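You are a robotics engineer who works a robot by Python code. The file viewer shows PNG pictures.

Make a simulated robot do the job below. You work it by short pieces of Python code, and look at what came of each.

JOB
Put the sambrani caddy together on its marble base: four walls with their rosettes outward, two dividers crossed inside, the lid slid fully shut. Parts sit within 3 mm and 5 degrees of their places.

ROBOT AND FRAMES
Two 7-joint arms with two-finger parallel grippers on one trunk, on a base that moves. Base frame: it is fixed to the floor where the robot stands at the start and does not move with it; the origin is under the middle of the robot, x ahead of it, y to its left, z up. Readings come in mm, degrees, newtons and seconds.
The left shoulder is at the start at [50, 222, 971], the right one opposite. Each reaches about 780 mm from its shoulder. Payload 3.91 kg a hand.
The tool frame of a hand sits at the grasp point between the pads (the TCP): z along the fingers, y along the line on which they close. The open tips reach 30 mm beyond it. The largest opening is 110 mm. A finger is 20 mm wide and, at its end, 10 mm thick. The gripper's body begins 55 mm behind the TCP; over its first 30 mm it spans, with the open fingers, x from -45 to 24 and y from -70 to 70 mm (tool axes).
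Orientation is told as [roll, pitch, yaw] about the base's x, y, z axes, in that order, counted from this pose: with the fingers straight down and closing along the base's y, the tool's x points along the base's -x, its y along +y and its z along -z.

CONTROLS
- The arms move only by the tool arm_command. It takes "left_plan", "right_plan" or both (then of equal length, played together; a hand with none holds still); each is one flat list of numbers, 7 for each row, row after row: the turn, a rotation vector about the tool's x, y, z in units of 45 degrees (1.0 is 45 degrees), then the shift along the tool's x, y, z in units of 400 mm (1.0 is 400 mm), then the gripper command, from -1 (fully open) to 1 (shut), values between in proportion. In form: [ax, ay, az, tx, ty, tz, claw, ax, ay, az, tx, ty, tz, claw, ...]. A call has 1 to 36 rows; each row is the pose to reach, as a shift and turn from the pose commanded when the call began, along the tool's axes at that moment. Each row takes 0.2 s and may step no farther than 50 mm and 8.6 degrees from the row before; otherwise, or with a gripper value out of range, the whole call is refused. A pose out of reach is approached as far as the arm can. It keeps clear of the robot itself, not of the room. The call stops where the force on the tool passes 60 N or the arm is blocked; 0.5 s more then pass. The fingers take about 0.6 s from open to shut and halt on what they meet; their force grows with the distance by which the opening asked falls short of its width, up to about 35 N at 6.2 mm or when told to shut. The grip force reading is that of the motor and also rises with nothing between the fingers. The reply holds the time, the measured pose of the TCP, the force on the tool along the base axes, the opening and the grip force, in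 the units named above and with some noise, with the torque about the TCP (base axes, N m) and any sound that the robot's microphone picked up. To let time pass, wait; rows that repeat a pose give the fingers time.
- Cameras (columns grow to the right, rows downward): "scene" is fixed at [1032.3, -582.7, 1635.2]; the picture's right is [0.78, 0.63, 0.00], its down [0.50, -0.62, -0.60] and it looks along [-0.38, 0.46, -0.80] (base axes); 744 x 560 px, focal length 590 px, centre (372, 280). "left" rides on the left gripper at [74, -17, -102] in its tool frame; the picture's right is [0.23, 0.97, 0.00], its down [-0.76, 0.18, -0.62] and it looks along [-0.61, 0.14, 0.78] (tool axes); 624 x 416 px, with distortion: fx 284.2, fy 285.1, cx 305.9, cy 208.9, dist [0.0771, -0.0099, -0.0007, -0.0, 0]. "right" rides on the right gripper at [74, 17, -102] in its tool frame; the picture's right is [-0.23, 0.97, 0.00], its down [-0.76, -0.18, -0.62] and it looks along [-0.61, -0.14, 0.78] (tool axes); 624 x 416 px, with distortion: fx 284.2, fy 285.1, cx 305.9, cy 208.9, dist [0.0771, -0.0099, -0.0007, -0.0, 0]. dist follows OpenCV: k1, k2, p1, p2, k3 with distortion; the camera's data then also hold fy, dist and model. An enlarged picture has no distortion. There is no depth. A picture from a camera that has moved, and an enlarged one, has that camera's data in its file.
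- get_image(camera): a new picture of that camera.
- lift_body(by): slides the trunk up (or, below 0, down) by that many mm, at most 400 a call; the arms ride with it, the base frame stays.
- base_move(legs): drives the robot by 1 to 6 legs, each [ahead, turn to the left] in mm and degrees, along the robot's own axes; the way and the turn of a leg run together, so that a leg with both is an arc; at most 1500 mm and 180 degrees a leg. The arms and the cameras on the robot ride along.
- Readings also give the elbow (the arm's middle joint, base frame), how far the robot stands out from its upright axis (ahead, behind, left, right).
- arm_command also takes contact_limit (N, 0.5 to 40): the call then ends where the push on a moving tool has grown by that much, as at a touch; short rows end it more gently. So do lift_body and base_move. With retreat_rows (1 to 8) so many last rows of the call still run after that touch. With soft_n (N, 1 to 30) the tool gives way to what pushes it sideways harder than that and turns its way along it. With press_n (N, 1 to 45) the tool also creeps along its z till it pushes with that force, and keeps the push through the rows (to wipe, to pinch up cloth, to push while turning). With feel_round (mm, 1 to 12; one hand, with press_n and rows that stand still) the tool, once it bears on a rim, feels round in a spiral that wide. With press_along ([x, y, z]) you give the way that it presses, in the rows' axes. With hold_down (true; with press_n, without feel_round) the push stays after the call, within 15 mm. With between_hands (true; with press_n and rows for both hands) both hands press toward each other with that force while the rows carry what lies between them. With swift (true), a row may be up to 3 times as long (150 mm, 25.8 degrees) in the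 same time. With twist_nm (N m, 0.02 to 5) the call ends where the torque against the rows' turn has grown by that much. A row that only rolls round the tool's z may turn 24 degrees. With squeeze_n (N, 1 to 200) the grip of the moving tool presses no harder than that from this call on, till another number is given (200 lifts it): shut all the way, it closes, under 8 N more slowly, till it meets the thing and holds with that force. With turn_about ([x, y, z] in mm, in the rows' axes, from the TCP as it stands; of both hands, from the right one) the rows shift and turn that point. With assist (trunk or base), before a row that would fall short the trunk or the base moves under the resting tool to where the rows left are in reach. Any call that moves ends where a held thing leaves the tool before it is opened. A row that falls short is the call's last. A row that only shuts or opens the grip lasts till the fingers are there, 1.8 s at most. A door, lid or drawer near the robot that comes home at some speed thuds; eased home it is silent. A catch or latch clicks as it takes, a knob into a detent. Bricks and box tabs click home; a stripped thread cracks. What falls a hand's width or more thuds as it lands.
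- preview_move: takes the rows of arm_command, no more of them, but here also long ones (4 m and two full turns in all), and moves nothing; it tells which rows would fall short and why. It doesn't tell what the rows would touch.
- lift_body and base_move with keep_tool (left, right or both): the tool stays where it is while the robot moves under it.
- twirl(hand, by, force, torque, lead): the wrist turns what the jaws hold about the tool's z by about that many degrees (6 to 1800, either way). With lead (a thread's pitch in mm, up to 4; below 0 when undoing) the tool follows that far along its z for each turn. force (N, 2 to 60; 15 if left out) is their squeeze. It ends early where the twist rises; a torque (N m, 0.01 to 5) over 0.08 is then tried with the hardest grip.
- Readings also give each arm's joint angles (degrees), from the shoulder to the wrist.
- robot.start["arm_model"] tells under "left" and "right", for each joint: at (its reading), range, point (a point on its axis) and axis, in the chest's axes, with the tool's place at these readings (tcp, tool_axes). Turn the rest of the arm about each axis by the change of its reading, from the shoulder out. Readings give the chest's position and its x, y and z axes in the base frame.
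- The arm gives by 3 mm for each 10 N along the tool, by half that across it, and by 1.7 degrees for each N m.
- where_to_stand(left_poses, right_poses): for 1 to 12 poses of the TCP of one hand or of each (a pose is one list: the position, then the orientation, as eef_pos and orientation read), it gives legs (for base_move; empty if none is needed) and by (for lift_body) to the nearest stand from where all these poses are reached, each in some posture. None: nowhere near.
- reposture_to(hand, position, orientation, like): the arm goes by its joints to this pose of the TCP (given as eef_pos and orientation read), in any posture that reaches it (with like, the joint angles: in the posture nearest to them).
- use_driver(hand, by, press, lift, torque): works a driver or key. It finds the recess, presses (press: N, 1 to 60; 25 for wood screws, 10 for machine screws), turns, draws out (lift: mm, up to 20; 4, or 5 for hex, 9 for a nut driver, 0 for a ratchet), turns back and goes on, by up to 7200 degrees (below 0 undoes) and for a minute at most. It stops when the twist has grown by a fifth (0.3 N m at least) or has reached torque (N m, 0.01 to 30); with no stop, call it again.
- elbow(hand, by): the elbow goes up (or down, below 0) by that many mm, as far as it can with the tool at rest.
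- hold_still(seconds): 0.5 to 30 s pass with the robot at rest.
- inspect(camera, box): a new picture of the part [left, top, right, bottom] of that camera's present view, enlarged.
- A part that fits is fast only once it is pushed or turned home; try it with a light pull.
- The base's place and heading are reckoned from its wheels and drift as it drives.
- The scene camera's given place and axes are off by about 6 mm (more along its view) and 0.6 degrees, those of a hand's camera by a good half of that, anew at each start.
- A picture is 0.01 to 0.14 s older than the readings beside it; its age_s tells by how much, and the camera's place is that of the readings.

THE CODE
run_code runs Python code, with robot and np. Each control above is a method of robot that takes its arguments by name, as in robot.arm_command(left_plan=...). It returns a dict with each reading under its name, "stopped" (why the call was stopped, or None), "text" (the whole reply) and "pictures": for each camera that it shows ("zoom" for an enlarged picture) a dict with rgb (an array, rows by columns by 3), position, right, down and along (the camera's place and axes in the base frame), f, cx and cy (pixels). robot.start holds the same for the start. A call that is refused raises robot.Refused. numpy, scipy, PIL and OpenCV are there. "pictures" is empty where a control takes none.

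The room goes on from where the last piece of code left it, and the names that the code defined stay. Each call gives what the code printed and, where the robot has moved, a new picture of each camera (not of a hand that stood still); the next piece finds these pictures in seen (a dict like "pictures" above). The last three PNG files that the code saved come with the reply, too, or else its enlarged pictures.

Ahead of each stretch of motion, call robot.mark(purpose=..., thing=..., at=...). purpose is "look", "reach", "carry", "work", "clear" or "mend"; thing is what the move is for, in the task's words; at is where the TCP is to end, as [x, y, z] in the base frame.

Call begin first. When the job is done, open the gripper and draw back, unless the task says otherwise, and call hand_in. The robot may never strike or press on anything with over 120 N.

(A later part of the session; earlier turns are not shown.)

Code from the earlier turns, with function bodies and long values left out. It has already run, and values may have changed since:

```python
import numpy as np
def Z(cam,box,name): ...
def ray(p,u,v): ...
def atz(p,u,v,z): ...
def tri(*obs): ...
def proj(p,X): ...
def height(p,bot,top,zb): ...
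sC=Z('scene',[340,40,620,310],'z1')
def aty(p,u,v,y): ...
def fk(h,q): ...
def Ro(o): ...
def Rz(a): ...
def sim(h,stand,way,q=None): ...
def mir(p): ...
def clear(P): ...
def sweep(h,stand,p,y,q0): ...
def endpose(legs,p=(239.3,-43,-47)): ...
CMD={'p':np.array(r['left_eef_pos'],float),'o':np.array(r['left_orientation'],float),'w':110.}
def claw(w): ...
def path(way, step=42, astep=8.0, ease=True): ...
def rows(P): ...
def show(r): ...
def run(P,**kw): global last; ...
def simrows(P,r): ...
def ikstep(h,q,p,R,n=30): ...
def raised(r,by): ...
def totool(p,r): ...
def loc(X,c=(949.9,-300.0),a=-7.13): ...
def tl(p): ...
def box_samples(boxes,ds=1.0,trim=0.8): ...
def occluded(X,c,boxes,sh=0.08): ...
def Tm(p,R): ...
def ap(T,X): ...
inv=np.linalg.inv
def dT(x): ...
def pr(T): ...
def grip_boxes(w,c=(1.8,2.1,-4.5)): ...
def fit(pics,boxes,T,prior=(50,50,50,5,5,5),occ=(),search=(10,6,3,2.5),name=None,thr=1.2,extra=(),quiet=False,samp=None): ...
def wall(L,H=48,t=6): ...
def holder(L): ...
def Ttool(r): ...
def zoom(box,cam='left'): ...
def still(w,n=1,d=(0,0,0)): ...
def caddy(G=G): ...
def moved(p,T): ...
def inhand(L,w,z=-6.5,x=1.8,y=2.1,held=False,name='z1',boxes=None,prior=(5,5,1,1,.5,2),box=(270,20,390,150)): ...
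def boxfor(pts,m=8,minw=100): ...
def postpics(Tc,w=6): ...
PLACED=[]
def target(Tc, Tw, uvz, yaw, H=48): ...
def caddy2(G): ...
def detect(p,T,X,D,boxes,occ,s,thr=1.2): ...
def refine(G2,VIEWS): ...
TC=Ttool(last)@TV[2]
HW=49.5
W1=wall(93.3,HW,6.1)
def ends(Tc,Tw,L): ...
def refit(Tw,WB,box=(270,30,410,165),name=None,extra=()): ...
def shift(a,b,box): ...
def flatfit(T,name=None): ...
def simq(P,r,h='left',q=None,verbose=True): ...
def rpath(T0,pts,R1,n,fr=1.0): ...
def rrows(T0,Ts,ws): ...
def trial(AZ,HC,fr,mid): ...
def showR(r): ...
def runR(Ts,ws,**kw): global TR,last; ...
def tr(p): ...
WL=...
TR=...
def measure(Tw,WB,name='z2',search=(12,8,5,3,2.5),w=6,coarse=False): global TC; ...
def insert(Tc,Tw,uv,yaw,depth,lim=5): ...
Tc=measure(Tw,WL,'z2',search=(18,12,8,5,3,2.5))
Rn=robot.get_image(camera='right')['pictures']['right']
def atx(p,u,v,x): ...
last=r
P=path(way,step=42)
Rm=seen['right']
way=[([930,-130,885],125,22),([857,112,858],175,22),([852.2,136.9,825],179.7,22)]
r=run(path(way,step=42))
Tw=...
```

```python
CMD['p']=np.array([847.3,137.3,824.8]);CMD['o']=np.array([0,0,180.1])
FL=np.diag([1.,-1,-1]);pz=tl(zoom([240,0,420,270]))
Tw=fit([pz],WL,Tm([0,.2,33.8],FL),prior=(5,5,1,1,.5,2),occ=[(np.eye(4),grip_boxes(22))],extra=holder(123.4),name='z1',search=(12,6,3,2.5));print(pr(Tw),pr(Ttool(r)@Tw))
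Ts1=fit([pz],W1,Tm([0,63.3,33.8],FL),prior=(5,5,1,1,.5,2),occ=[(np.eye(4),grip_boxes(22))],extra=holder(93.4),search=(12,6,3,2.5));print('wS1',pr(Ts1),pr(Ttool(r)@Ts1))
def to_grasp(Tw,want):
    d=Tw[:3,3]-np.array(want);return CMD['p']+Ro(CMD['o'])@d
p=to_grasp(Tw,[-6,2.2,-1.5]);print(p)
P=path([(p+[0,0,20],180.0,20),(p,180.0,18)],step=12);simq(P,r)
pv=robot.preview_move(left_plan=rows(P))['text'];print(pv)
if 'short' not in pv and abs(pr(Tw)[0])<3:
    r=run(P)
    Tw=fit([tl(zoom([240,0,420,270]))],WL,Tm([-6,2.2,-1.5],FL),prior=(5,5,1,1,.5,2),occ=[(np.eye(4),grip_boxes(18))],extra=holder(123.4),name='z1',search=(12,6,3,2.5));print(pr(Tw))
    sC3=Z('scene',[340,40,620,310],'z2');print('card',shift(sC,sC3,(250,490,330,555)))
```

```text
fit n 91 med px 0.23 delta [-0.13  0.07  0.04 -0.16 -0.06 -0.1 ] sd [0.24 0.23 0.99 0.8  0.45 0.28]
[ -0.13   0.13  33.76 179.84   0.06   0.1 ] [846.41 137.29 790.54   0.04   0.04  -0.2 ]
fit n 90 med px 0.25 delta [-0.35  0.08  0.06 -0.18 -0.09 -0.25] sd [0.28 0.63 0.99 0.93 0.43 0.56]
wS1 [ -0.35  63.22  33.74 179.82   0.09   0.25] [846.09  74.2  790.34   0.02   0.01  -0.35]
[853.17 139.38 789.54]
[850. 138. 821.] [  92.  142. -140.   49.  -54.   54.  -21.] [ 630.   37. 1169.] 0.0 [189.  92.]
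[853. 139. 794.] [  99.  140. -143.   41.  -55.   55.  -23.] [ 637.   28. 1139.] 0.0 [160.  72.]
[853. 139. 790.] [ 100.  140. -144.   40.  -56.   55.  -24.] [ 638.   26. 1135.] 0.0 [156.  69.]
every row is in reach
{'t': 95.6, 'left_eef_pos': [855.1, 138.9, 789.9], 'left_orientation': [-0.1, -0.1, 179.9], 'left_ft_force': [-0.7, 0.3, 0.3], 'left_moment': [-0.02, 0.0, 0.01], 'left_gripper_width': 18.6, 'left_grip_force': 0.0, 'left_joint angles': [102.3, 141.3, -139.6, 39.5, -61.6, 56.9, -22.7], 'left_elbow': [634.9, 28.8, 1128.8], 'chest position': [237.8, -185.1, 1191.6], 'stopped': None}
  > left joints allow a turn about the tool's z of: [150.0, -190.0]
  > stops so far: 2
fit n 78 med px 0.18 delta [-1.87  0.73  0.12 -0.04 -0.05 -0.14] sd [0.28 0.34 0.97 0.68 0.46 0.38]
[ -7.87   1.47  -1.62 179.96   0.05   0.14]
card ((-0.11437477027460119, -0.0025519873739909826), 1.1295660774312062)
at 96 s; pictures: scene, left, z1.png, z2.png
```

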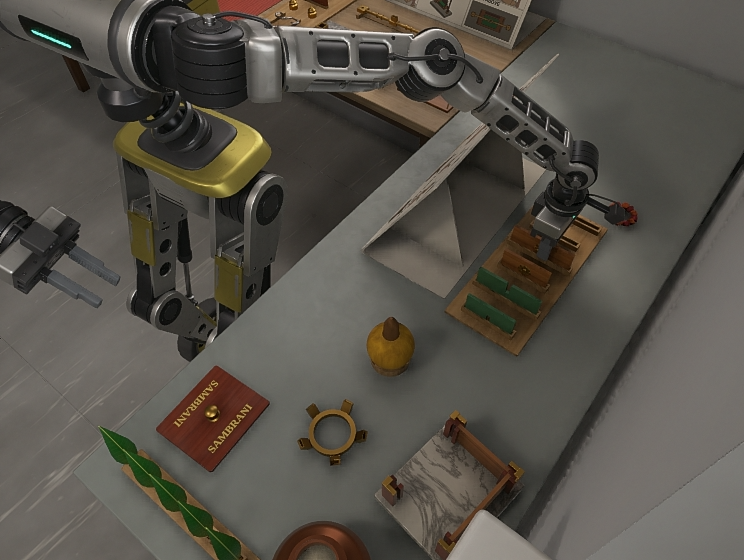

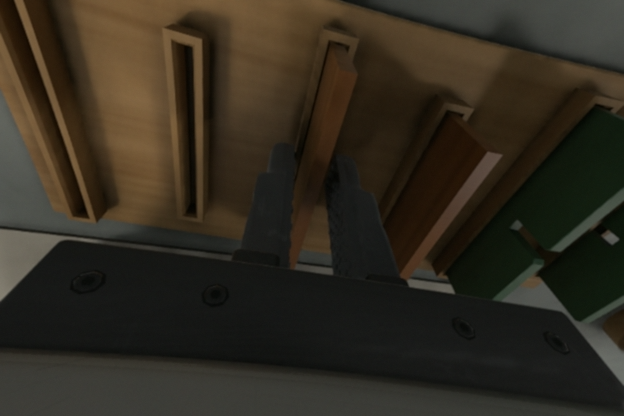

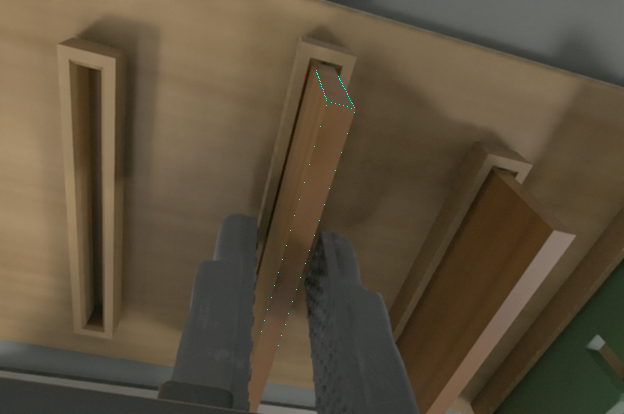

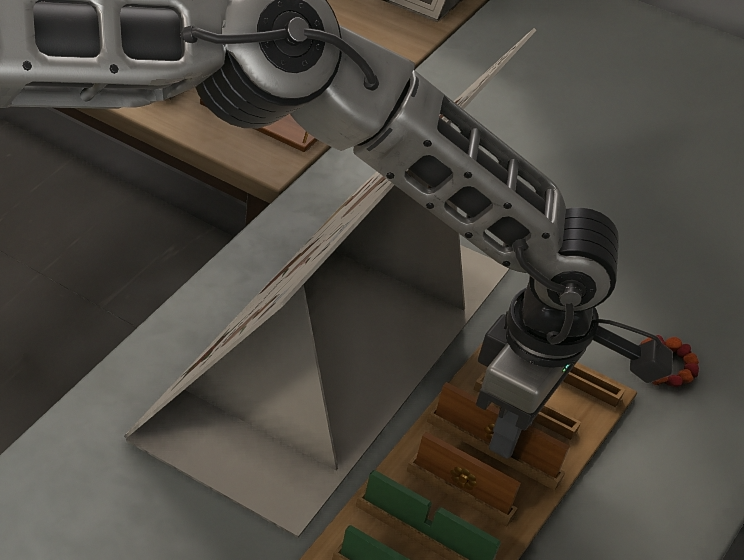

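```python
CMD['p']=np.array([855.0,139.0,789.9]);CMD['o']=np.array([0,0,179.95])
r=run(still(0,2,(0,.5,0)),squeeze_n=24)
if 3.5<r['left_gripper_width']<7:
    goal=ap(TC,[-49.2,-7.9,0])+[.8,0,0];goal[2]=866
    robot.mark(purpose='carry',thing='second long wall',at=[goal[0],goal[1],800])
    p0=CMD['p'].copy()
    way=[(p0+[0,0,24],179.95,0),(p0+[0,-1,64],179,0),([878,10,878],148,0),(goal+[-1,70,14],90,0),(goal,81.55,0)]
    P=path(way,step=32,astep=7.5);pv=robot.preview_move(left_plan=rows(P))['text'];print(pv)
    r=run(P)
    if not r['stopped']:
        Tw=refit(Tm([-7.9,2.0,-1.6],FL),WL,name='z1',box=(250,15,430,150))
        Tc=measure(Tw,WL,'z2',coarse=True);ends(Tc,Tw,123.4)
```

```text
{'t': 96.8, 'left_eef_pos': [855.9, 139.2, 789.6], 'left_orientation': [-0.1, -0.2, 179.8], 'left_ft_force': [-0.6, 0.4, 0.5], 'left_moment': [-0.03, -0.01, -0.04], 'left_gripper_width': 5.7, 'left_grip_force': 21.4, 'left_joint angles': [102.5, 141.2, -139.6, 39.0, -61.5, 57.1, -23.1], 'left_elbow': [634.3, 25.4, 1129.7], 'chest position': [237.9, -185.2, 1191.5], 'stopped': None}
  > left joints allow a turn about the tool's z of: [150.0, -190.0]
  > stops so far: 2
every row is in reach
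{'t': 101.1, 'left_eef_pos': [895.1, -337.2, 864.1], 'left_orientation': [0.0, -0.2, 81.4], 'left_ft_force': [0.3, 0.7, -1.0], 'left_moment': [0.01, -0.02, 0.02], 'left_gripper_width': 5.7, 'left_grip_force': 21.3, 'left_joint angles': [69.2, 101.6, -102.6, 81.1, -79.6, 58.5, -39.2], 'left_elbow': [752.4, -137.5, 1202.5], 'chest position': [237.3, -185.9, 1192.5], 'stopped': None}
  > left joints allow a turn about the tool's z of: [130.0, -210.0]
  > stops so far: 2
fit n 98 med px 0.23 delta [ 0.11 -0.22  0.07  0.13 -0.38  0.17] sd [0.14 0.28 0.66 0.18 0.19 0.25]
in hand [  -7.79    2.22   -1.67 -179.87    0.38   -0.17]
coarse [ 0.8 -0.8  0.8  0. ]
fit n 500 med px 0.47 delta [ 0.62 -0.26 -0.34 -0.42 -0.34 -0.01] sd [0.06 0.09 0.16 0.09 0.09 0.03]
caddy in base [ 947.38 -336.6   750.71   -0.42   -0.34   -8.36]
part in caddy [-53.15  -1.25 115.4   -0.21   0.24 -90.07]
ends [-53.41 -62.74  65.64] [-53.25  60.66  66.16]
at 101 s; pictures: scene, left, z1.png, z2.png
```

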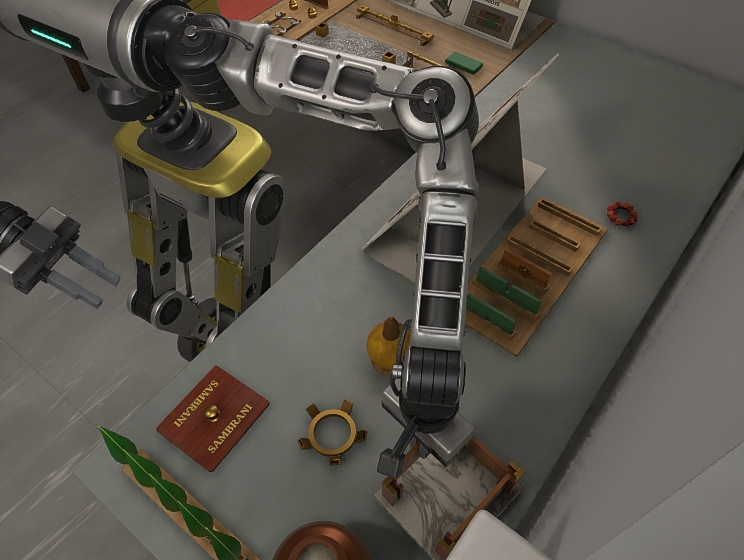

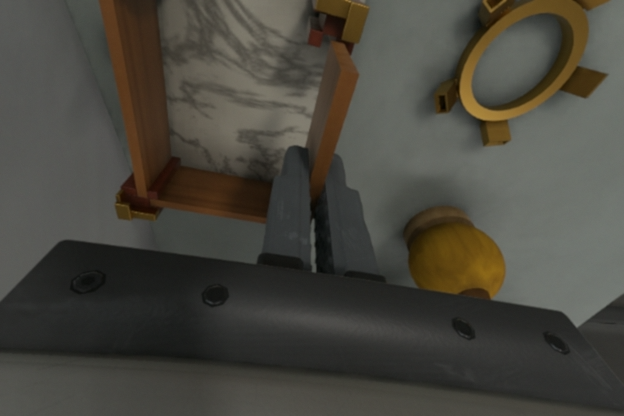

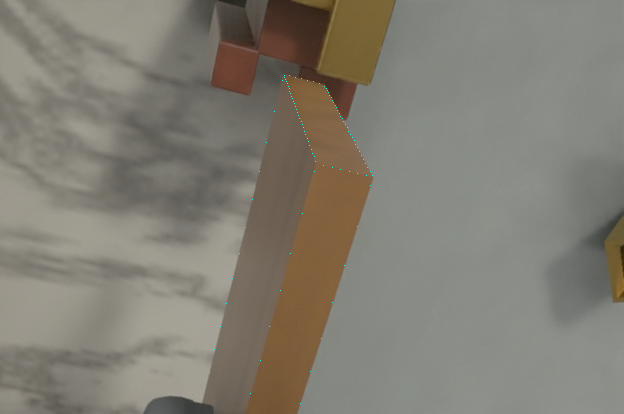

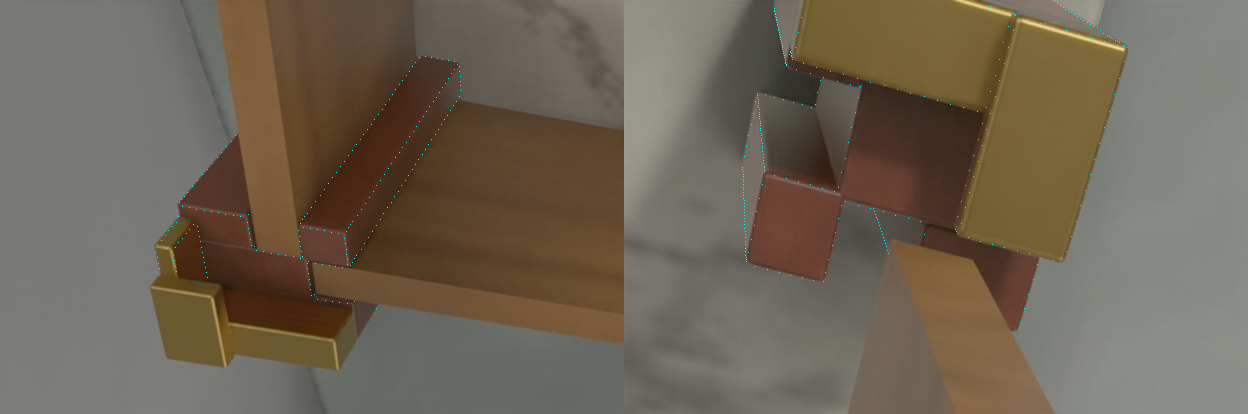

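```python
def approach_insert(Tc,Tw,WB,L,uv,yaw):
    p,o=target(Tc,Tw,[uv[0],uv[1],52],yaw,HW);h=CMD['p'][2]-p[2]
    P=np.array([np.r_[p+[0,0,d],o,0] for d in(h-1.5,h-4,h*.4,0)])
    r=run(P,contact_limit=4)
    if r['stopped']:return r,Tc
    Tc=measure(Tw,WB,'z1',search=(18,12,8,5,3,2.5));ends(Tc,Tw,L)
    b=ap(inv(Tc)@Tw,[0,0,-HW])
    if np.abs(b[:2]-uv).max()<.9:
        r=insert(Tc,Tw,uv,yaw,b[2]+1.2)
        Tc=measure(Tw,WB,'z2',search=(18,12,8,5,3,2.5));ends(Tc,Tw,L)
    return r,Tc
r,Tc=approach_insert(Tc,Tw,WL,123.4,[-51.08,0],90)
Z('right',[260,40,370,125],'z3')
```

```text
lower edge now [-53.33  -1.04  65.9 ] -> cmd [ 900.84 -337.11  852.1 ] [ 0.    0.   81.62] shift [  2.38   0.71 -13.9 ]
{'t': 102.3, 'left_eef_pos': [897.7, -337.4, 850.7], 'left_orientation': [0.0, -0.2, 81.4], 'left_ft_force': [-0.4, -0.7, 0.1], 'left_moment': [0.01, 0.02, 0.0], 'left_gripper_width': 5.7, 'left_grip_force': 21.1, 'left_joint angles': [68.2, 99.9, -104.6, 79.0, -77.8, 55.7, -40.4], 'left_elbow': [755.4, -143.4, 1201.1], 'chest position': [237.3, -185.9, 1192.5], 'stopped': None}
  > left joints allow a turn about the tool's z of: [130.0, -210.0]
  > stops so far: 2
fit n 411 med px 0.46 delta [ 0.19 -0.77 -1.14  0.02 -0.32 -0.18] sd [0.07 0.11 0.19 0.12 0.1  0.03]
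caddy in base [ 947.46 -337.38  749.58    0.02   -0.32   -8.55]
part in caddy [-50.85   0.41 103.11  -0.19  -0.2  -89.89]
ends [-50.89 -61.46  53.82] [-51.13  61.94  53.4 ]
lower edge now [-51.01   0.24  53.61] -> cmd [ 900.72 -337.35  852.1 ] [ 0.    0.   81.51] shift [-0.12 -0.23  0.  ]
{'t': 106.2, 'left_eef_pos': [898.3, -336.7, 797.2], 'left_orientation': [0.0, -0.2, 81.4], 'left_ft_force': [-1.2, 0.4, -0.1], 'left_moment': [0.03, 0.01, -0.04], 'left_gripper_width': 5.7, 'left_grip_force': 21.5, 'left_joint angles': [63.4, 92.6, -111.2, 72.2, -70.1, 45.9, -44.0], 'left_elbow': [761.1, -178.8, 1184.4], 'chest position': [237.1, -185.9, 1192.5], 'stopped': "stopped in row 16 (left hand): the force on the tool changed by as much as was asked; the commanded pose now lies on the row's line, as far along as the tool got"}
  > left joints allow a turn about the tool's z of: [120.0, -210.0]
  > stops so far: 2
  > stopped in row 16 (left hand): the force on the tool changed by as much as was asked; the commanded pose now lies on the row's line, as far along as the tool got
fit n 341 med px 0.40 delta [ 0.11  0.74  1.18 -0.35 -0.33  0.3 ] sd [0.18 0.15 0.23 0.07 0.11 0.14]
caddy in base [ 947.68 -336.67  750.75   -0.35   -0.33   -8.25]
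part in caddy [-50.76   0.39  48.45  -0.2    0.17 -90.19]
ends [-51.13 -61.16  -1.24] [-50.73  62.23  -0.87]
at 106 s; pictures: scene, left, z1.png, z2.png, z3.png
```

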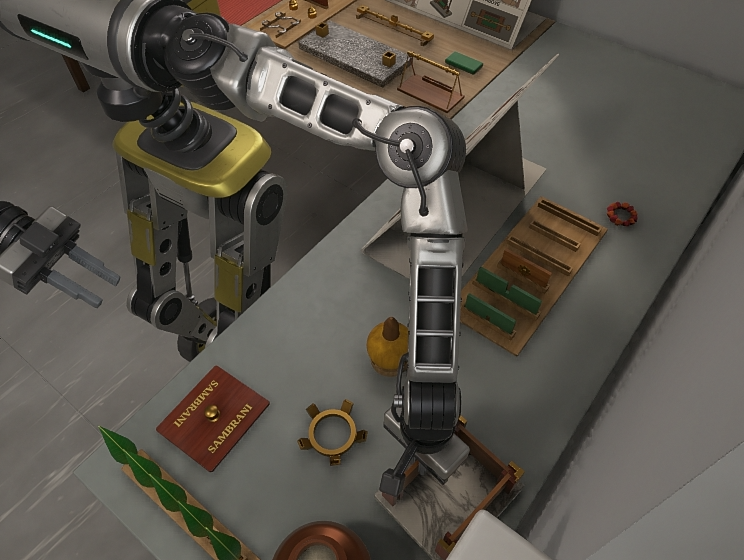

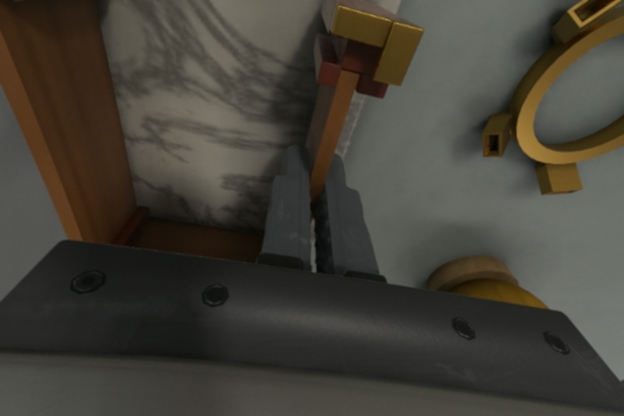

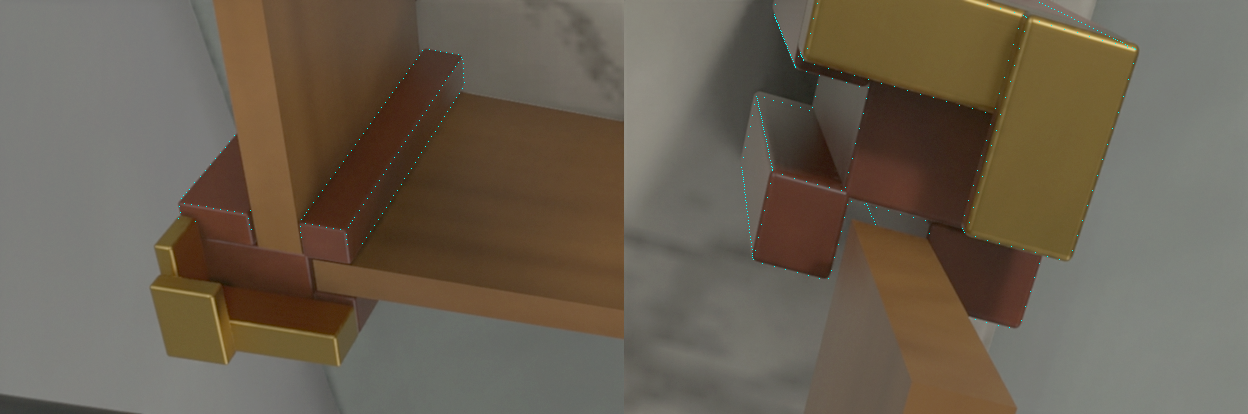

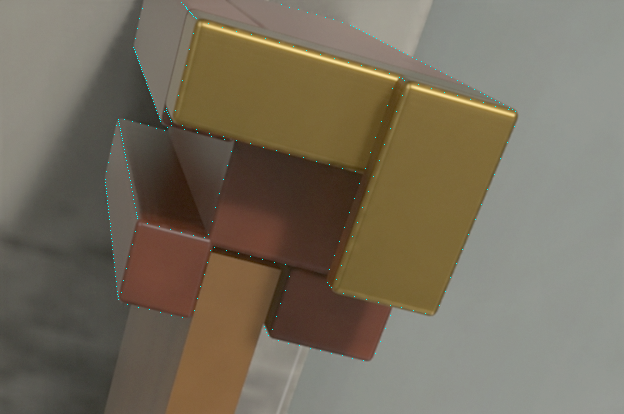

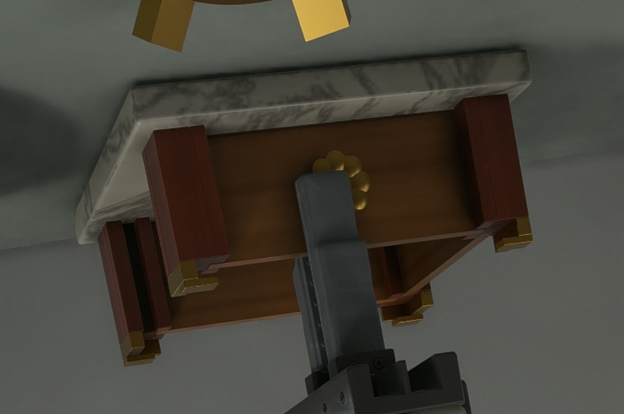

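```python
PLACED.append((np.array([-54.08,-61.7,0]),np.array([-48.08,61.7,49.8])))
robot.mark(purpose='clear',thing='second long wall',at=list(CMD['p']+[0,0,55]))
r=run(still(18,1))
def resync():
    CMD['p']=np.array(last['left_eef_pos'],float);y=last['left_orientation'][2];CMD['o']=np.array([0,0,y+360*round((CMD['o'][2]-y)/360)])
resync();p0=CMD['p'].copy()
way=[(p0+[0,0,30],CMD['o'],20),(p0+[0,10,56],CMD['o']+[0,0,1],22),([880,-130,868],130,22),([849,55,852],175,22),([845.6,76.4,825],179.8,22)]
P=path(way+[([845.6,76.4,789],179.8,20)],step=40);simq(P,r);print(robot.preview_move(left_plan=rows(P))['text'])
STB=(238,-185.9,-83.4,1191.5)
sweep('left',STB,(846,76,789),180,[90,135,-140,50,-50,45,-10])
sweep('left',STB,(852,13,789),180,[90,135,-140,50,-50,45,-10])
sweep('left',STB,(845,-50,789),180,[90,135,-140,50,-50,45,-10])
```

```text
{'t': 106.7, 'left_eef_pos': [899.8, -337.8, 798.8], 'left_orientation': [0.0, -0.2, 81.4], 'left_ft_force': [-0.5, -0.4, 0.2], 'left_moment': [0.01, -0.01, -0.02], 'left_gripper_width': 18.3, 'left_grip_force': 0.0, 'left_joint angles': [63.4, 92.4, -111.1, 71.9, -70.0, 46.0, -44.1], 'left_elbow': [761.2, -177.7, 1185.2], 'chest position': [237.2, -185.9, 1192.5], 'stopped': None}
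  > left_mean force: [0.08, -0.18, 0.17]
  > right_mean force: [-0.25, 0.13, 0.18]
  > left joints allow a turn about the tool's z of: [120.0, -210.0]
  > stops so far: 2
[ 900. -338.  819.] [  65.   96. -109.   75.  -73.   50.  -43.] [ 758. -164. 1191.] 0.0 [222. 220.]
[ 895. -256.  865.] [  66.  112. -107.   86.  -76.   52.  -31.] [ 734.  -88. 1226.] 0.0 [228. 203.]
[ 884. -163.  868.] [  65.  124. -113.   90.  -71.   47.  -19.] [ 704.  -42. 1248.] 0.0 [246. 175.]
[870. -66. 867.] [  67.  133. -122.   87.  -65.   44.  -12.] [ 671.   -5. 1256.] 0.0 [259. 151.]
[853.  32. 857.] [  73.  140. -131.   78.  -58.   45.   -8.] [ 641.   24. 1243.] 0.0 [255. 131.]
[846.  76. 789.] [  90.  139. -144.   62.  -56.   44.   -9.] [ 641.   29. 1177.] 0.0 [193.  80.]
every row is in reach
(846, 76, 789) 180
   [  98.33  147.   -131.38   62.23  -77.94   54.34   -2.66] [ 610.75   45.46 1143.46] err 0.0 clr [176.86  61.95]
   [  98.31  147.   -131.39   62.25  -77.93   54.33   -2.65] [ 610.75   45.48 1143.52] err 0.0 clr [176.91  61.97]
   [  94.19  143.7  -137.07   62.25  -68.9    49.63   -4.42] [ 623.97   40.08 1160.  ] err 0.0 clr [184.18  70.63]
   [  87.53  137.11 -147.     62.26  -50.68   42.18  -10.45] [ 649.33   23.96 1183.86] err 0.0 clr [196.21  84.24]
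   [  87.51  137.11 -147.     62.27  -50.67   42.17  -10.44] [ 649.34   23.96 1183.92] err 0.0 clr [196.26  84.26]
(852, 13, 789) 180
   [ 100.4   147.   -127.76   72.83  -89.3    56.92   11.96] [ 611.67   43.41 1135.97] err 0.0 clr [170.28  60.76]
   [ 100.39  147.   -127.77   72.84  -89.29   56.9    11.97] [ 611.67   43.42 1136.03] err 0.0 clr [170.33  60.78]
   [  94.49  142.88 -133.21   72.84  -80.16   50.38   11.22] [ 628.39   37.2  1160.  ] err 0.0 clr [182.14  73.17]
   [  82.77  133.01 -143.71   72.84  -56.93   37.74    4.11] [ 666.29    9.47 1200.  ] err 0.0 clr [207.24  94.56]
   [  78.91  129.34 -147.     72.85  -46.92   34.11   -0.72] [ 679.29   -3.86 1209.75] err 0.0 clr [214.44 100.14]
(845, -50, 789) 180
   [ 103.42  147.   -126.35   83.28  -99.11   60.38   25.73] [ 612.3    40.14 1124.08] err 0.0 clr [160.49  53.54]
   [ 103.41  147.   -126.36   83.29  -99.11   60.37   25.73] [ 612.3    40.16 1124.14] err 0.0 clr [160.53  53.55]
   [  94.7   141.25 -131.8    83.29  -89.27   51.     26.56] [ 635.67   32.22 1160.  ] err 0.0 clr [179.07  71.66]
   [  83.08  132.78 -137.78   83.29  -73.84   38.77   24.  ] [ 668.4     7.51 1200.  ] err 0.0 clr [206.8   90.44]
   [  49.08  111.04 -141.03   83.29    0.     20.31  -22.81] [ 735.47  -96.08 1242.08] err 0.0 clr [243.29 112.67]
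at 107 s; pictures: scene, left
```

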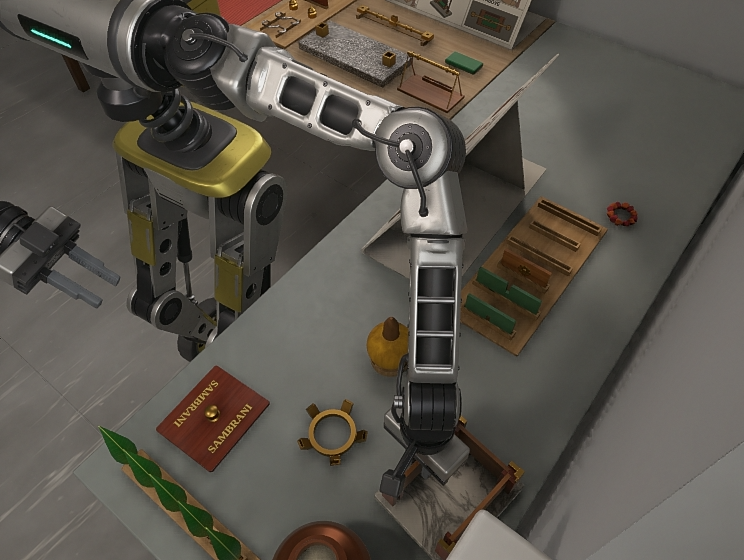

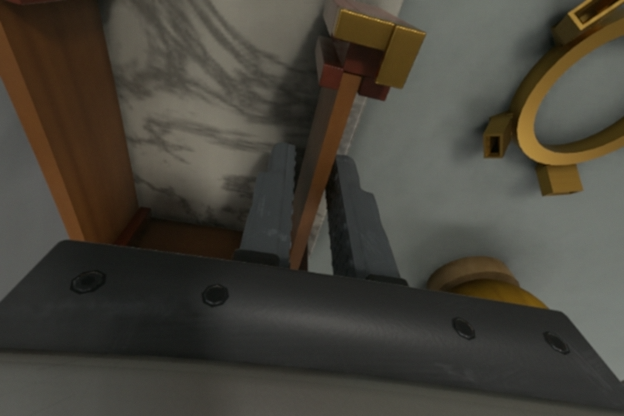

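```python
robot.mark(purpose='reach',thing='second short wall',at=[845.6,76.4,789])
way=[(p0+[0,0,30],CMD['o'],20),(p0+[0,10,56],CMD['o']+[0,0,1],24),([880,-130,868],130,24),([849,55,852],175,24),([845.6,76.4,825],179.8,24),([845.6,76.4,789],179.8,24)]
r=run(path(way,step=38))
def look_part(WB,L,w,x=0,ztop=790.5,name='z1'):
    pz=tl(zoom([240,0,420,270]));best=None
    T0=Tm([x,2.2,last['left_eef_pos'][2]-ztop],FL)
    T=fit([pz],WB,T0,prior=(5,5,1,1,.5,2),occ=[(np.eye(4),grip_boxes(w))],extra=holder(L),name=name,search=(24,16,10,6,3,2.5));print(pr(T),pr(Ttool(last)@T));return T
x0=(inv(Ttool(r))@[846.1,74.2,790.4,1])[0];print(x0)
Tw=look_part(W1,93.3,24,x0)
T11=Ttool(r);dv=Z('left',[360,40,624,310],'z2')
```

```text
{'t': 110.5, 'left_eef_pos': [844.7, 76.5, 788.9], 'left_orientation': [-0.2, -0.3, 179.8], 'left_ft_force': [-0.2, 0.5, -0.5], 'left_moment': [-0.02, 0.0, 0.02], 'left_gripper_width': 23.1, 'left_grip_force': 0.1, 'left_joint angles': [89.9, 138.9, -144.6, 61.7, -56.3, 44.3, -8.7], 'left_elbow': [642.4, 27.5, 1179.9], 'chest position': [237.6, -186.1, 1193.3], 'stopped': None}
  > left joints allow a turn about the tool's z of: [170.0, -180.0]
  > stops so far: 2
1.4001467224392172
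fit n 84 med px 0.25 delta [-0.56  0.57  0.14 -0.06 -0.04 -0.11] sd [0.34 0.25 0.96 0.68 0.48 0.34]
[  0.84   1.63  -1.74 179.94   0.04   0.11] [845.54  74.86 790.63   0.14   0.26  -0.31]
at 110 s; pictures: scene, left, z1.png, z2.png
```

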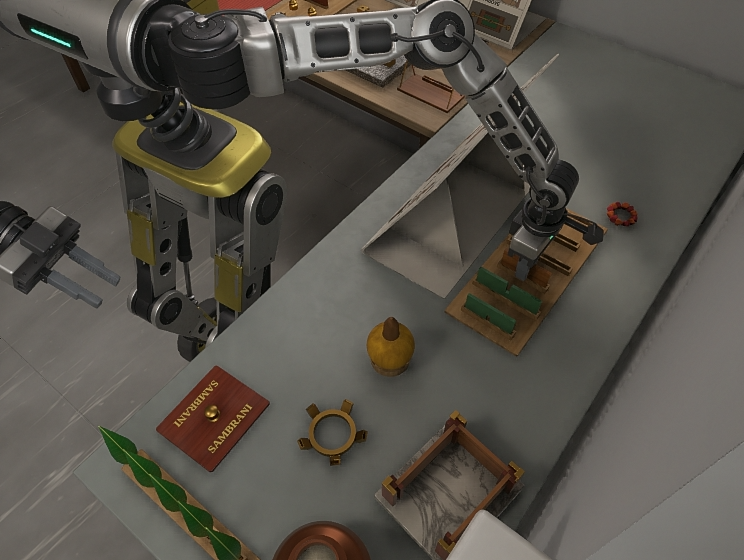

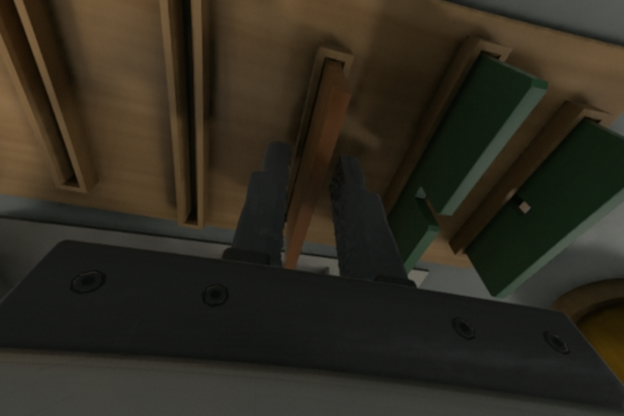

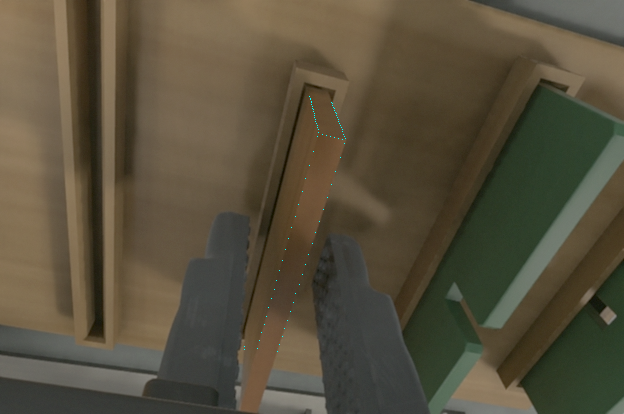

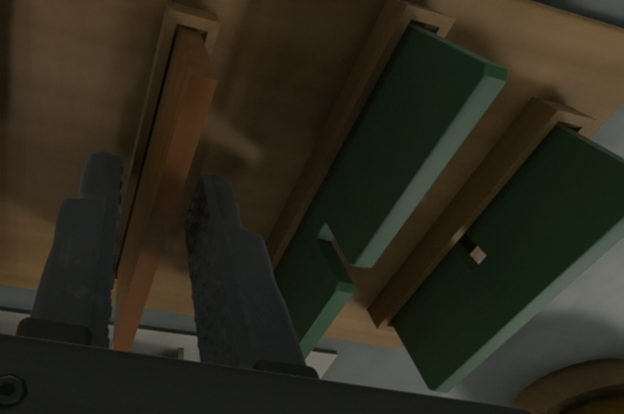

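```python
r=run(still(0,2,(0,.5,0)),squeeze_n=24)
def TCfor(psi):
    c=np.array([949.7,-335.1,750.8])+Ro([0,0,psi])@[2.2,2.1,0];return Tm(c,Rz(-8.4))
if 3.5<r['left_gripper_width']<7:
    TC=TCfor(171.6)
    goal=ap(TC,[-.84,-64,0])+[.8,0,0];goal[2]=864
    robot.mark(purpose='carry',thing='second short wall',at=[goal[0],goal[1],799])
    p0=CMD['p'].copy()
    way=[(p0+[0,0,24],179.8,0),(p0+[0,-1,64],179.8,0),([880,-50,878],177,0),(goal+[-8,60,12],172,0),(goal,171.6,0)]
    P=path(way,step=32,astep=7.5);pv=robot.preview_move(left_plan=rows(path(way+[(goal-[0,0,66],171.6,0)],step=40)))['text'];print(pv)
    r=run(P)
    if not r['stopped']:
        Tw=refit(Tm([.84,2.2,-1.7],FL),W1,name='z1',box=(250,30,430,165))
        Tc=measure(Tw,W1,'z2',coarse=True);ends(Tc,Tw,93.3)
```

```text
{'t': 112.1, 'left_eef_pos': [844.6, 76.6, 788.9], 'left_orientation': [-0.2, -0.3, 179.6], 'left_ft_force': [-0.2, 0.1, 0.6], 'left_moment': [0.0, -0.03, -0.01], 'left_gripper_width': 5.1, 'left_grip_force': 21.3, 'left_joint angles': [89.8, 138.9, -144.7, 61.8, -56.3, 44.3, -8.6], 'left_elbow': [642.4, 27.5, 1179.9], 'chest position': [237.5, -186.2, 1193.2], 'stopped': None}
  > left joints allow a turn about the tool's z of: [170.0, -180.0]
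  > stops so far: 2
every row is in reach
{'t': 116.3, 'left_eef_pos': [941.7, -400.6, 862.1], 'left_orientation': [0.2, 0.0, 171.5], 'left_ft_force': [-0.9, 0.1, 0.3], 'left_moment': [0.01, 0.0, -0.01], 'left_gripper_width': 5.1, 'left_grip_force': 21.5, 'left_joint angles': [49.2, 86.3, -77.6, 57.5, -75.7, 64.9, 42.7], 'left_elbow': [762.0, -209.3, 1168.1], 'chest position': [238.4, -185.6, 1192.8], 'stopped': None}
  > left joints allow a turn about the tool's z of: [210.0, -130.0]
  > stops so far: 2
fit n 104 med px 0.21 delta [ 0.25 -0.18  0.15  0.27 -0.41  0.12] sd [0.18 0.22 0.66 0.17 0.21 0.25]
in hand [   1.09    2.38   -1.85 -179.73    0.41   -0.12]
coarse [ 0.85  0.8   0.8  -1.5 ]
fit n 648 med px 0.49 delta [ 0.19  0.13  0.81  0.07 -0.39 -0.13] sd [0.07 0.07 0.12 0.1  0.08 0.02]
caddy in base [ 952.69 -336.73  750.11    0.07   -0.39   -8.53]
part in caddy [  0.48 -67.02 113.93  -0.    -0.02   0.16]
ends [ 47.15 -66.9   64.45] [-46.15 -67.15  64.41]
at 116 s; pictures: scene, left, z1.png, z2.png
```

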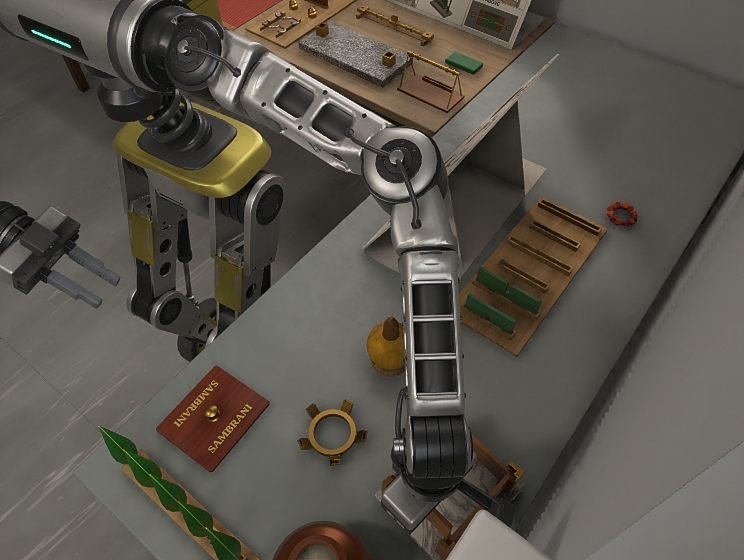

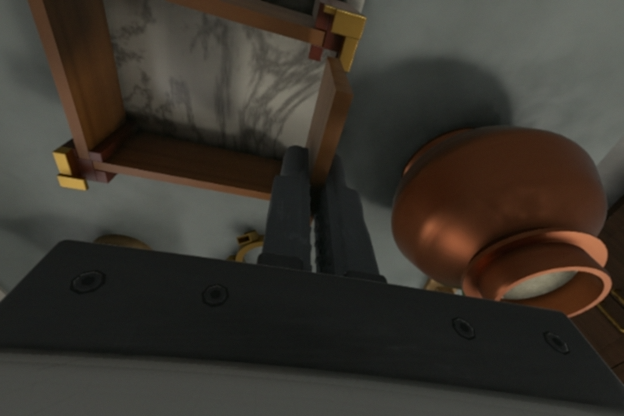

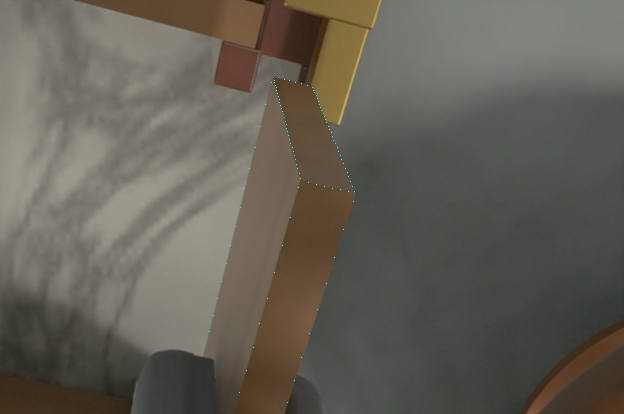

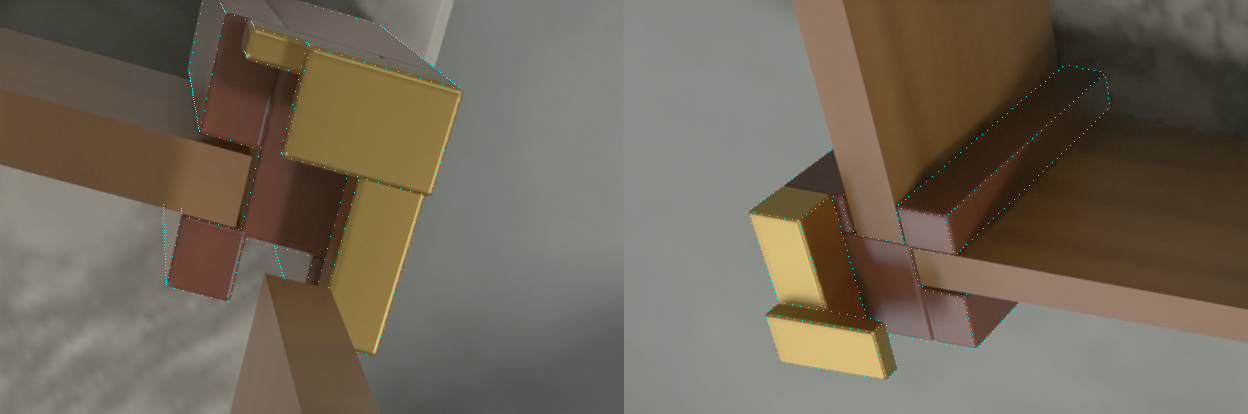

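```python
X,e=tri((seen['left'],538,288),(Rm,226,141));print('pot rim',X,e,np.linalg.norm(atz(seen['left'],611,283,X[2])-X),ap(inv(Ttool(r)),X))
q=ap(inv(Ttool(r)),X)
if np.hypot(q[0]+24,q[1]-72)>55:
    r,Tc=approach_insert(Tc,Tw,W1,93.3,[0,-66.17],0)
    Z('right',[170,40,370,170],'z3')
```

```text
pot rim [ 889.61 -538.62  863.2 ] [0.8, 0.8] 33.21115903634474 [-31.12 144.21  -0.6 ]
lower edge now [  0.5  -67.02  64.43] -> cmd [ 941.83 -399.77  851.57] [  0.     0.   171.44] shift [ -0.36   0.92 -12.43]
{'t': 117.5, 'left_eef_pos': [943.6, -398.2, 851.2], 'left_orientation': [0.2, 0.0, 171.6], 'left_ft_force': [0.3, -0.3, -0.4], 'left_moment': [0.02, 0.0, 0.01], 'left_gripper_width': 5.1, 'left_grip_force': 21.2, 'left_joint angles': [47.6, 85.3, -78.4, 56.1, -74.3, 62.9, 41.7], 'left_elbow': [760.1, -211.6, 1167.0], 'chest position': [238.5, -185.6, 1192.8], 'stopped': None}
  > left joints allow a turn about the tool's z of: [210.0, -130.0]
  > stops so far: 2
fit n 614 med px 0.54 delta [ 1.74  0.61  2.31  0.18 -0.35  0.06] sd [0.06 0.08 0.12 0.11 0.08 0.02]
caddy in base [ 954.5  -336.38  752.43    0.18   -0.35   -8.48]
part in caddy [  0.04 -64.8  100.84  -0.11  -0.07   0.2 ]
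ends [ 46.74 -64.73  51.39] [-46.56 -65.06  51.29]
at 118 s; pictures: scene, left, z1.png, z3.png
```

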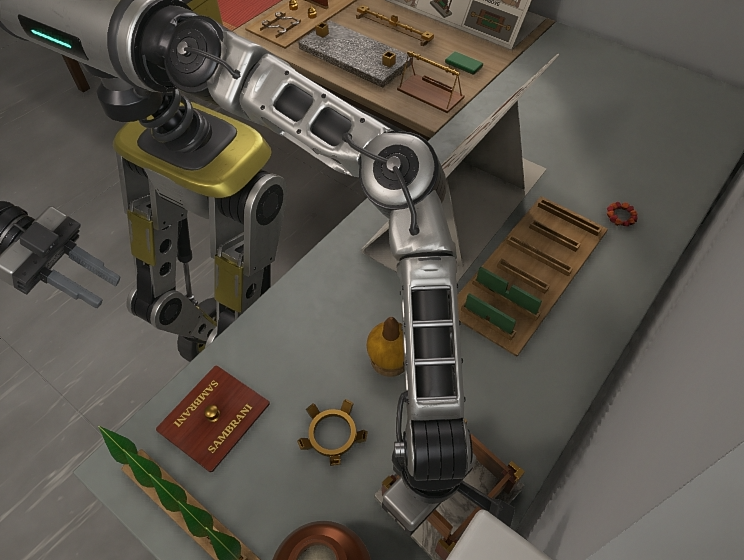

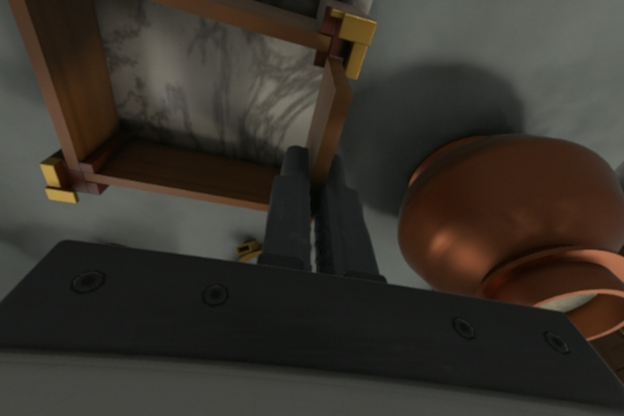

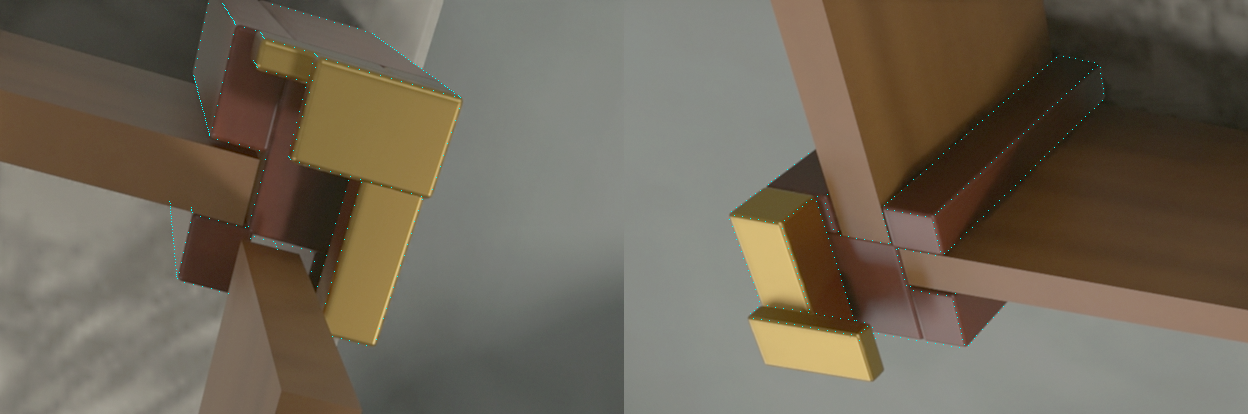

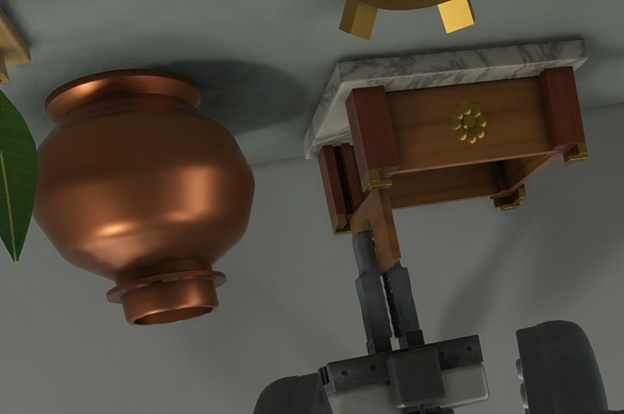

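```python
r=insert(Tc,Tw,[0,-66.05],0,52.5)
Tc=measure(Tw,W1,'z2',search=(18,12,8,5,3,2.5));ends(Tc,Tw,93.3)
Z('right',[260,40,370,125],'z3')
```

```text
lower edge now [  0.09 -64.9   51.34] -> cmd [ 941.57 -400.89  851.57] [  0.     0.   171.24] shift [-0.26 -1.12  0.  ]
{'t': 120.9, 'left_eef_pos': [941.1, -399.3, 799.1], 'left_orientation': [0.2, -0.2, 171.3], 'left_ft_force': [-0.8, -0.7, 0.9], 'left_moment': [0.0, 0.03, 0.01], 'left_gripper_width': 5.1, 'left_grip_force': 21.1, 'left_joint angles': [46.4, 78.0, -84.9, 47.0, -68.2, 57.1, 36.6], 'left_elbow': [755.2, -237.5, 1137.0], 'chest position': [238.4, -185.7, 1193.3], 'stopped': None}
  > left joints allow a turn about the tool's z of: [210.0, -130.0]
  > stops so far: 2
fit n 239 med px 0.56 delta [-1.25 -0.52  1.01  0.13  0.07  0.63] sd [0.11 0.08 0.25 0.14 0.14 0.06]
caddy in base [ 953.18 -336.71  753.44    0.13    0.07   -7.85]
part in caddy [ -2.41 -65.94  47.66  -0.05  -0.28  -0.72]
ends [ 44.47 -66.58  -1.61] [-48.82 -65.4   -2.07]
at 121 s; pictures: scene, left, z2.png, z3.png
```

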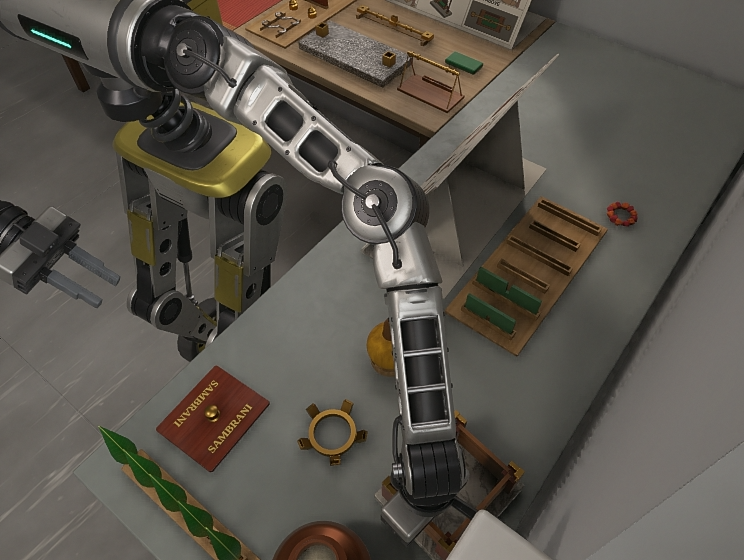

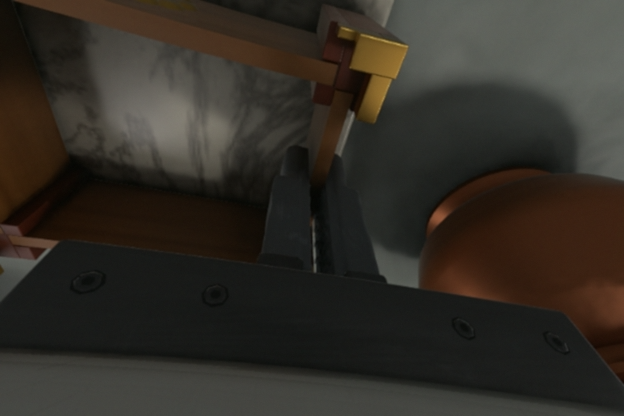

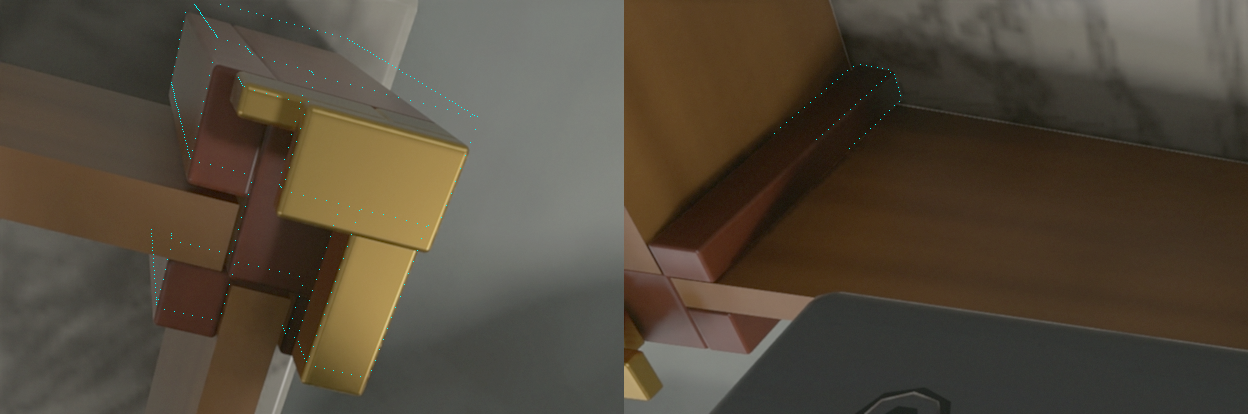

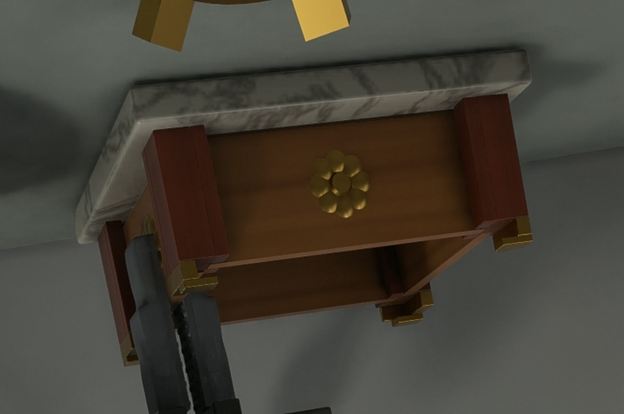

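```python
PLACED.append((np.array([-46.65,-69.17,0]),np.array([46.65,-63.17,49.8])))
d=moved(tl(dv),T11)
print('divL +y face',*[aty(d,*q,14.7)[[0,2]] for q in[(411,26),(484,66),(486,75),(354,266),(340,281),(318,235),(326,223),(349,262)]])
print('divS +y face',*[aty(d,*q,-48.5)[[0,2]] for q in[(556,126),(392,322),(428,388),(434,390),(486,254),(478,264)]])
robot.mark(purpose='clear',thing='second short wall',at=list(CMD['p']+[0,0,55]))
r=run(still(18,1));resync();p0=CMD['p'].copy()
robot.mark(purpose='reach',thing='long divider',at=[851.5,13.9,787])
way=[(p0+[0,0,30],CMD['o'],20),(p0+[0,8,56],CMD['o'],24),([895,-190,866],176,24),([854,-8,850],179.5,24),([851.5,13.9,825],179.7,24),([851.5,13.9,787],179.7,24)]
P=path(way,step=38);r2=simq(P,r);pv=robot.preview_move(left_plan=rows(P))['text'];print(pv)
if 'short' not in pv and r2['left_joint angles'][2]>-146 and r2['left_joint angles'][1]<146:
    r=run(P)
    Z('left',[240,0,420,270],'z1')
```

```text
divL +y face [908.   750.45] [907.37 786.68] [906.09 788.93] [849.7  788.36] [842.19 786.87] [842.49 763.1 ] [848.11 763.66] [848.78 785.4 ]
divS +y face [892.28 749.92] [797.16 749.89] [796.51 784.55] [798.53 786.82] [848.31 762.82] [843.75 763.15]
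{'t': 121.5, 'left_eef_pos': [941.2, -399.1, 799.0], 'left_orientation': [0.2, -0.2, 171.3], 'left_ft_force': [0.5, -0.6, -0.6], 'left_moment': [0.02, 0.02, 0.01], 'left_gripper_width': 18.4, 'left_grip_force': 0.1, 'left_joint angles': [46.3, 78.0, -84.8, 47.0, -68.2, 57.1, 36.7], 'left_elbow': [755.2, -237.5, 1137.0], 'chest position': [238.4, -185.6, 1193.2], 'stopped': None}
  > left_mean force: [-0.02, -0.23, 0.31]
  > right_mean force: [-0.08, -0.23, -0.09]
  > left joints allow a turn about the tool's z of: [210.0, -130.0]
  > stops so far: 2
[ 941. -399.  818.] [ 49.  81. -85.  51. -71.  59.  39.] [ 760. -226. 1151.] 0.0 [228. 230.]
[ 927. -320.  863.] [ 47. 100. -88.  73. -68.  54.  42.] [ 757. -152. 1215.] 0.0 [237. 236.]
[ 900. -210.  866.] [  46.  115. -102.   86.  -59.   42.   34.] [ 733.  -99. 1263.] 0.0 [261. 212.]
[ 873. -101.  863.] [  54.  125. -119.   89.  -53.   36.   20.] [ 701.  -49. 1279.] 0.0 [271. 162.]
[852.   6. 841.] [  68.  133. -135.   81.  -50.   37.    3.] [ 668.    1. 1253.] 0.0 [257. 128.]
[852.  14. 787.] [  81.  130. -147.   72.  -50.   35.    0.] [ 676.    1. 1206.] 0.0 [211.  97.]
every row is in reach
at 122 s; pictures: scene, left
```

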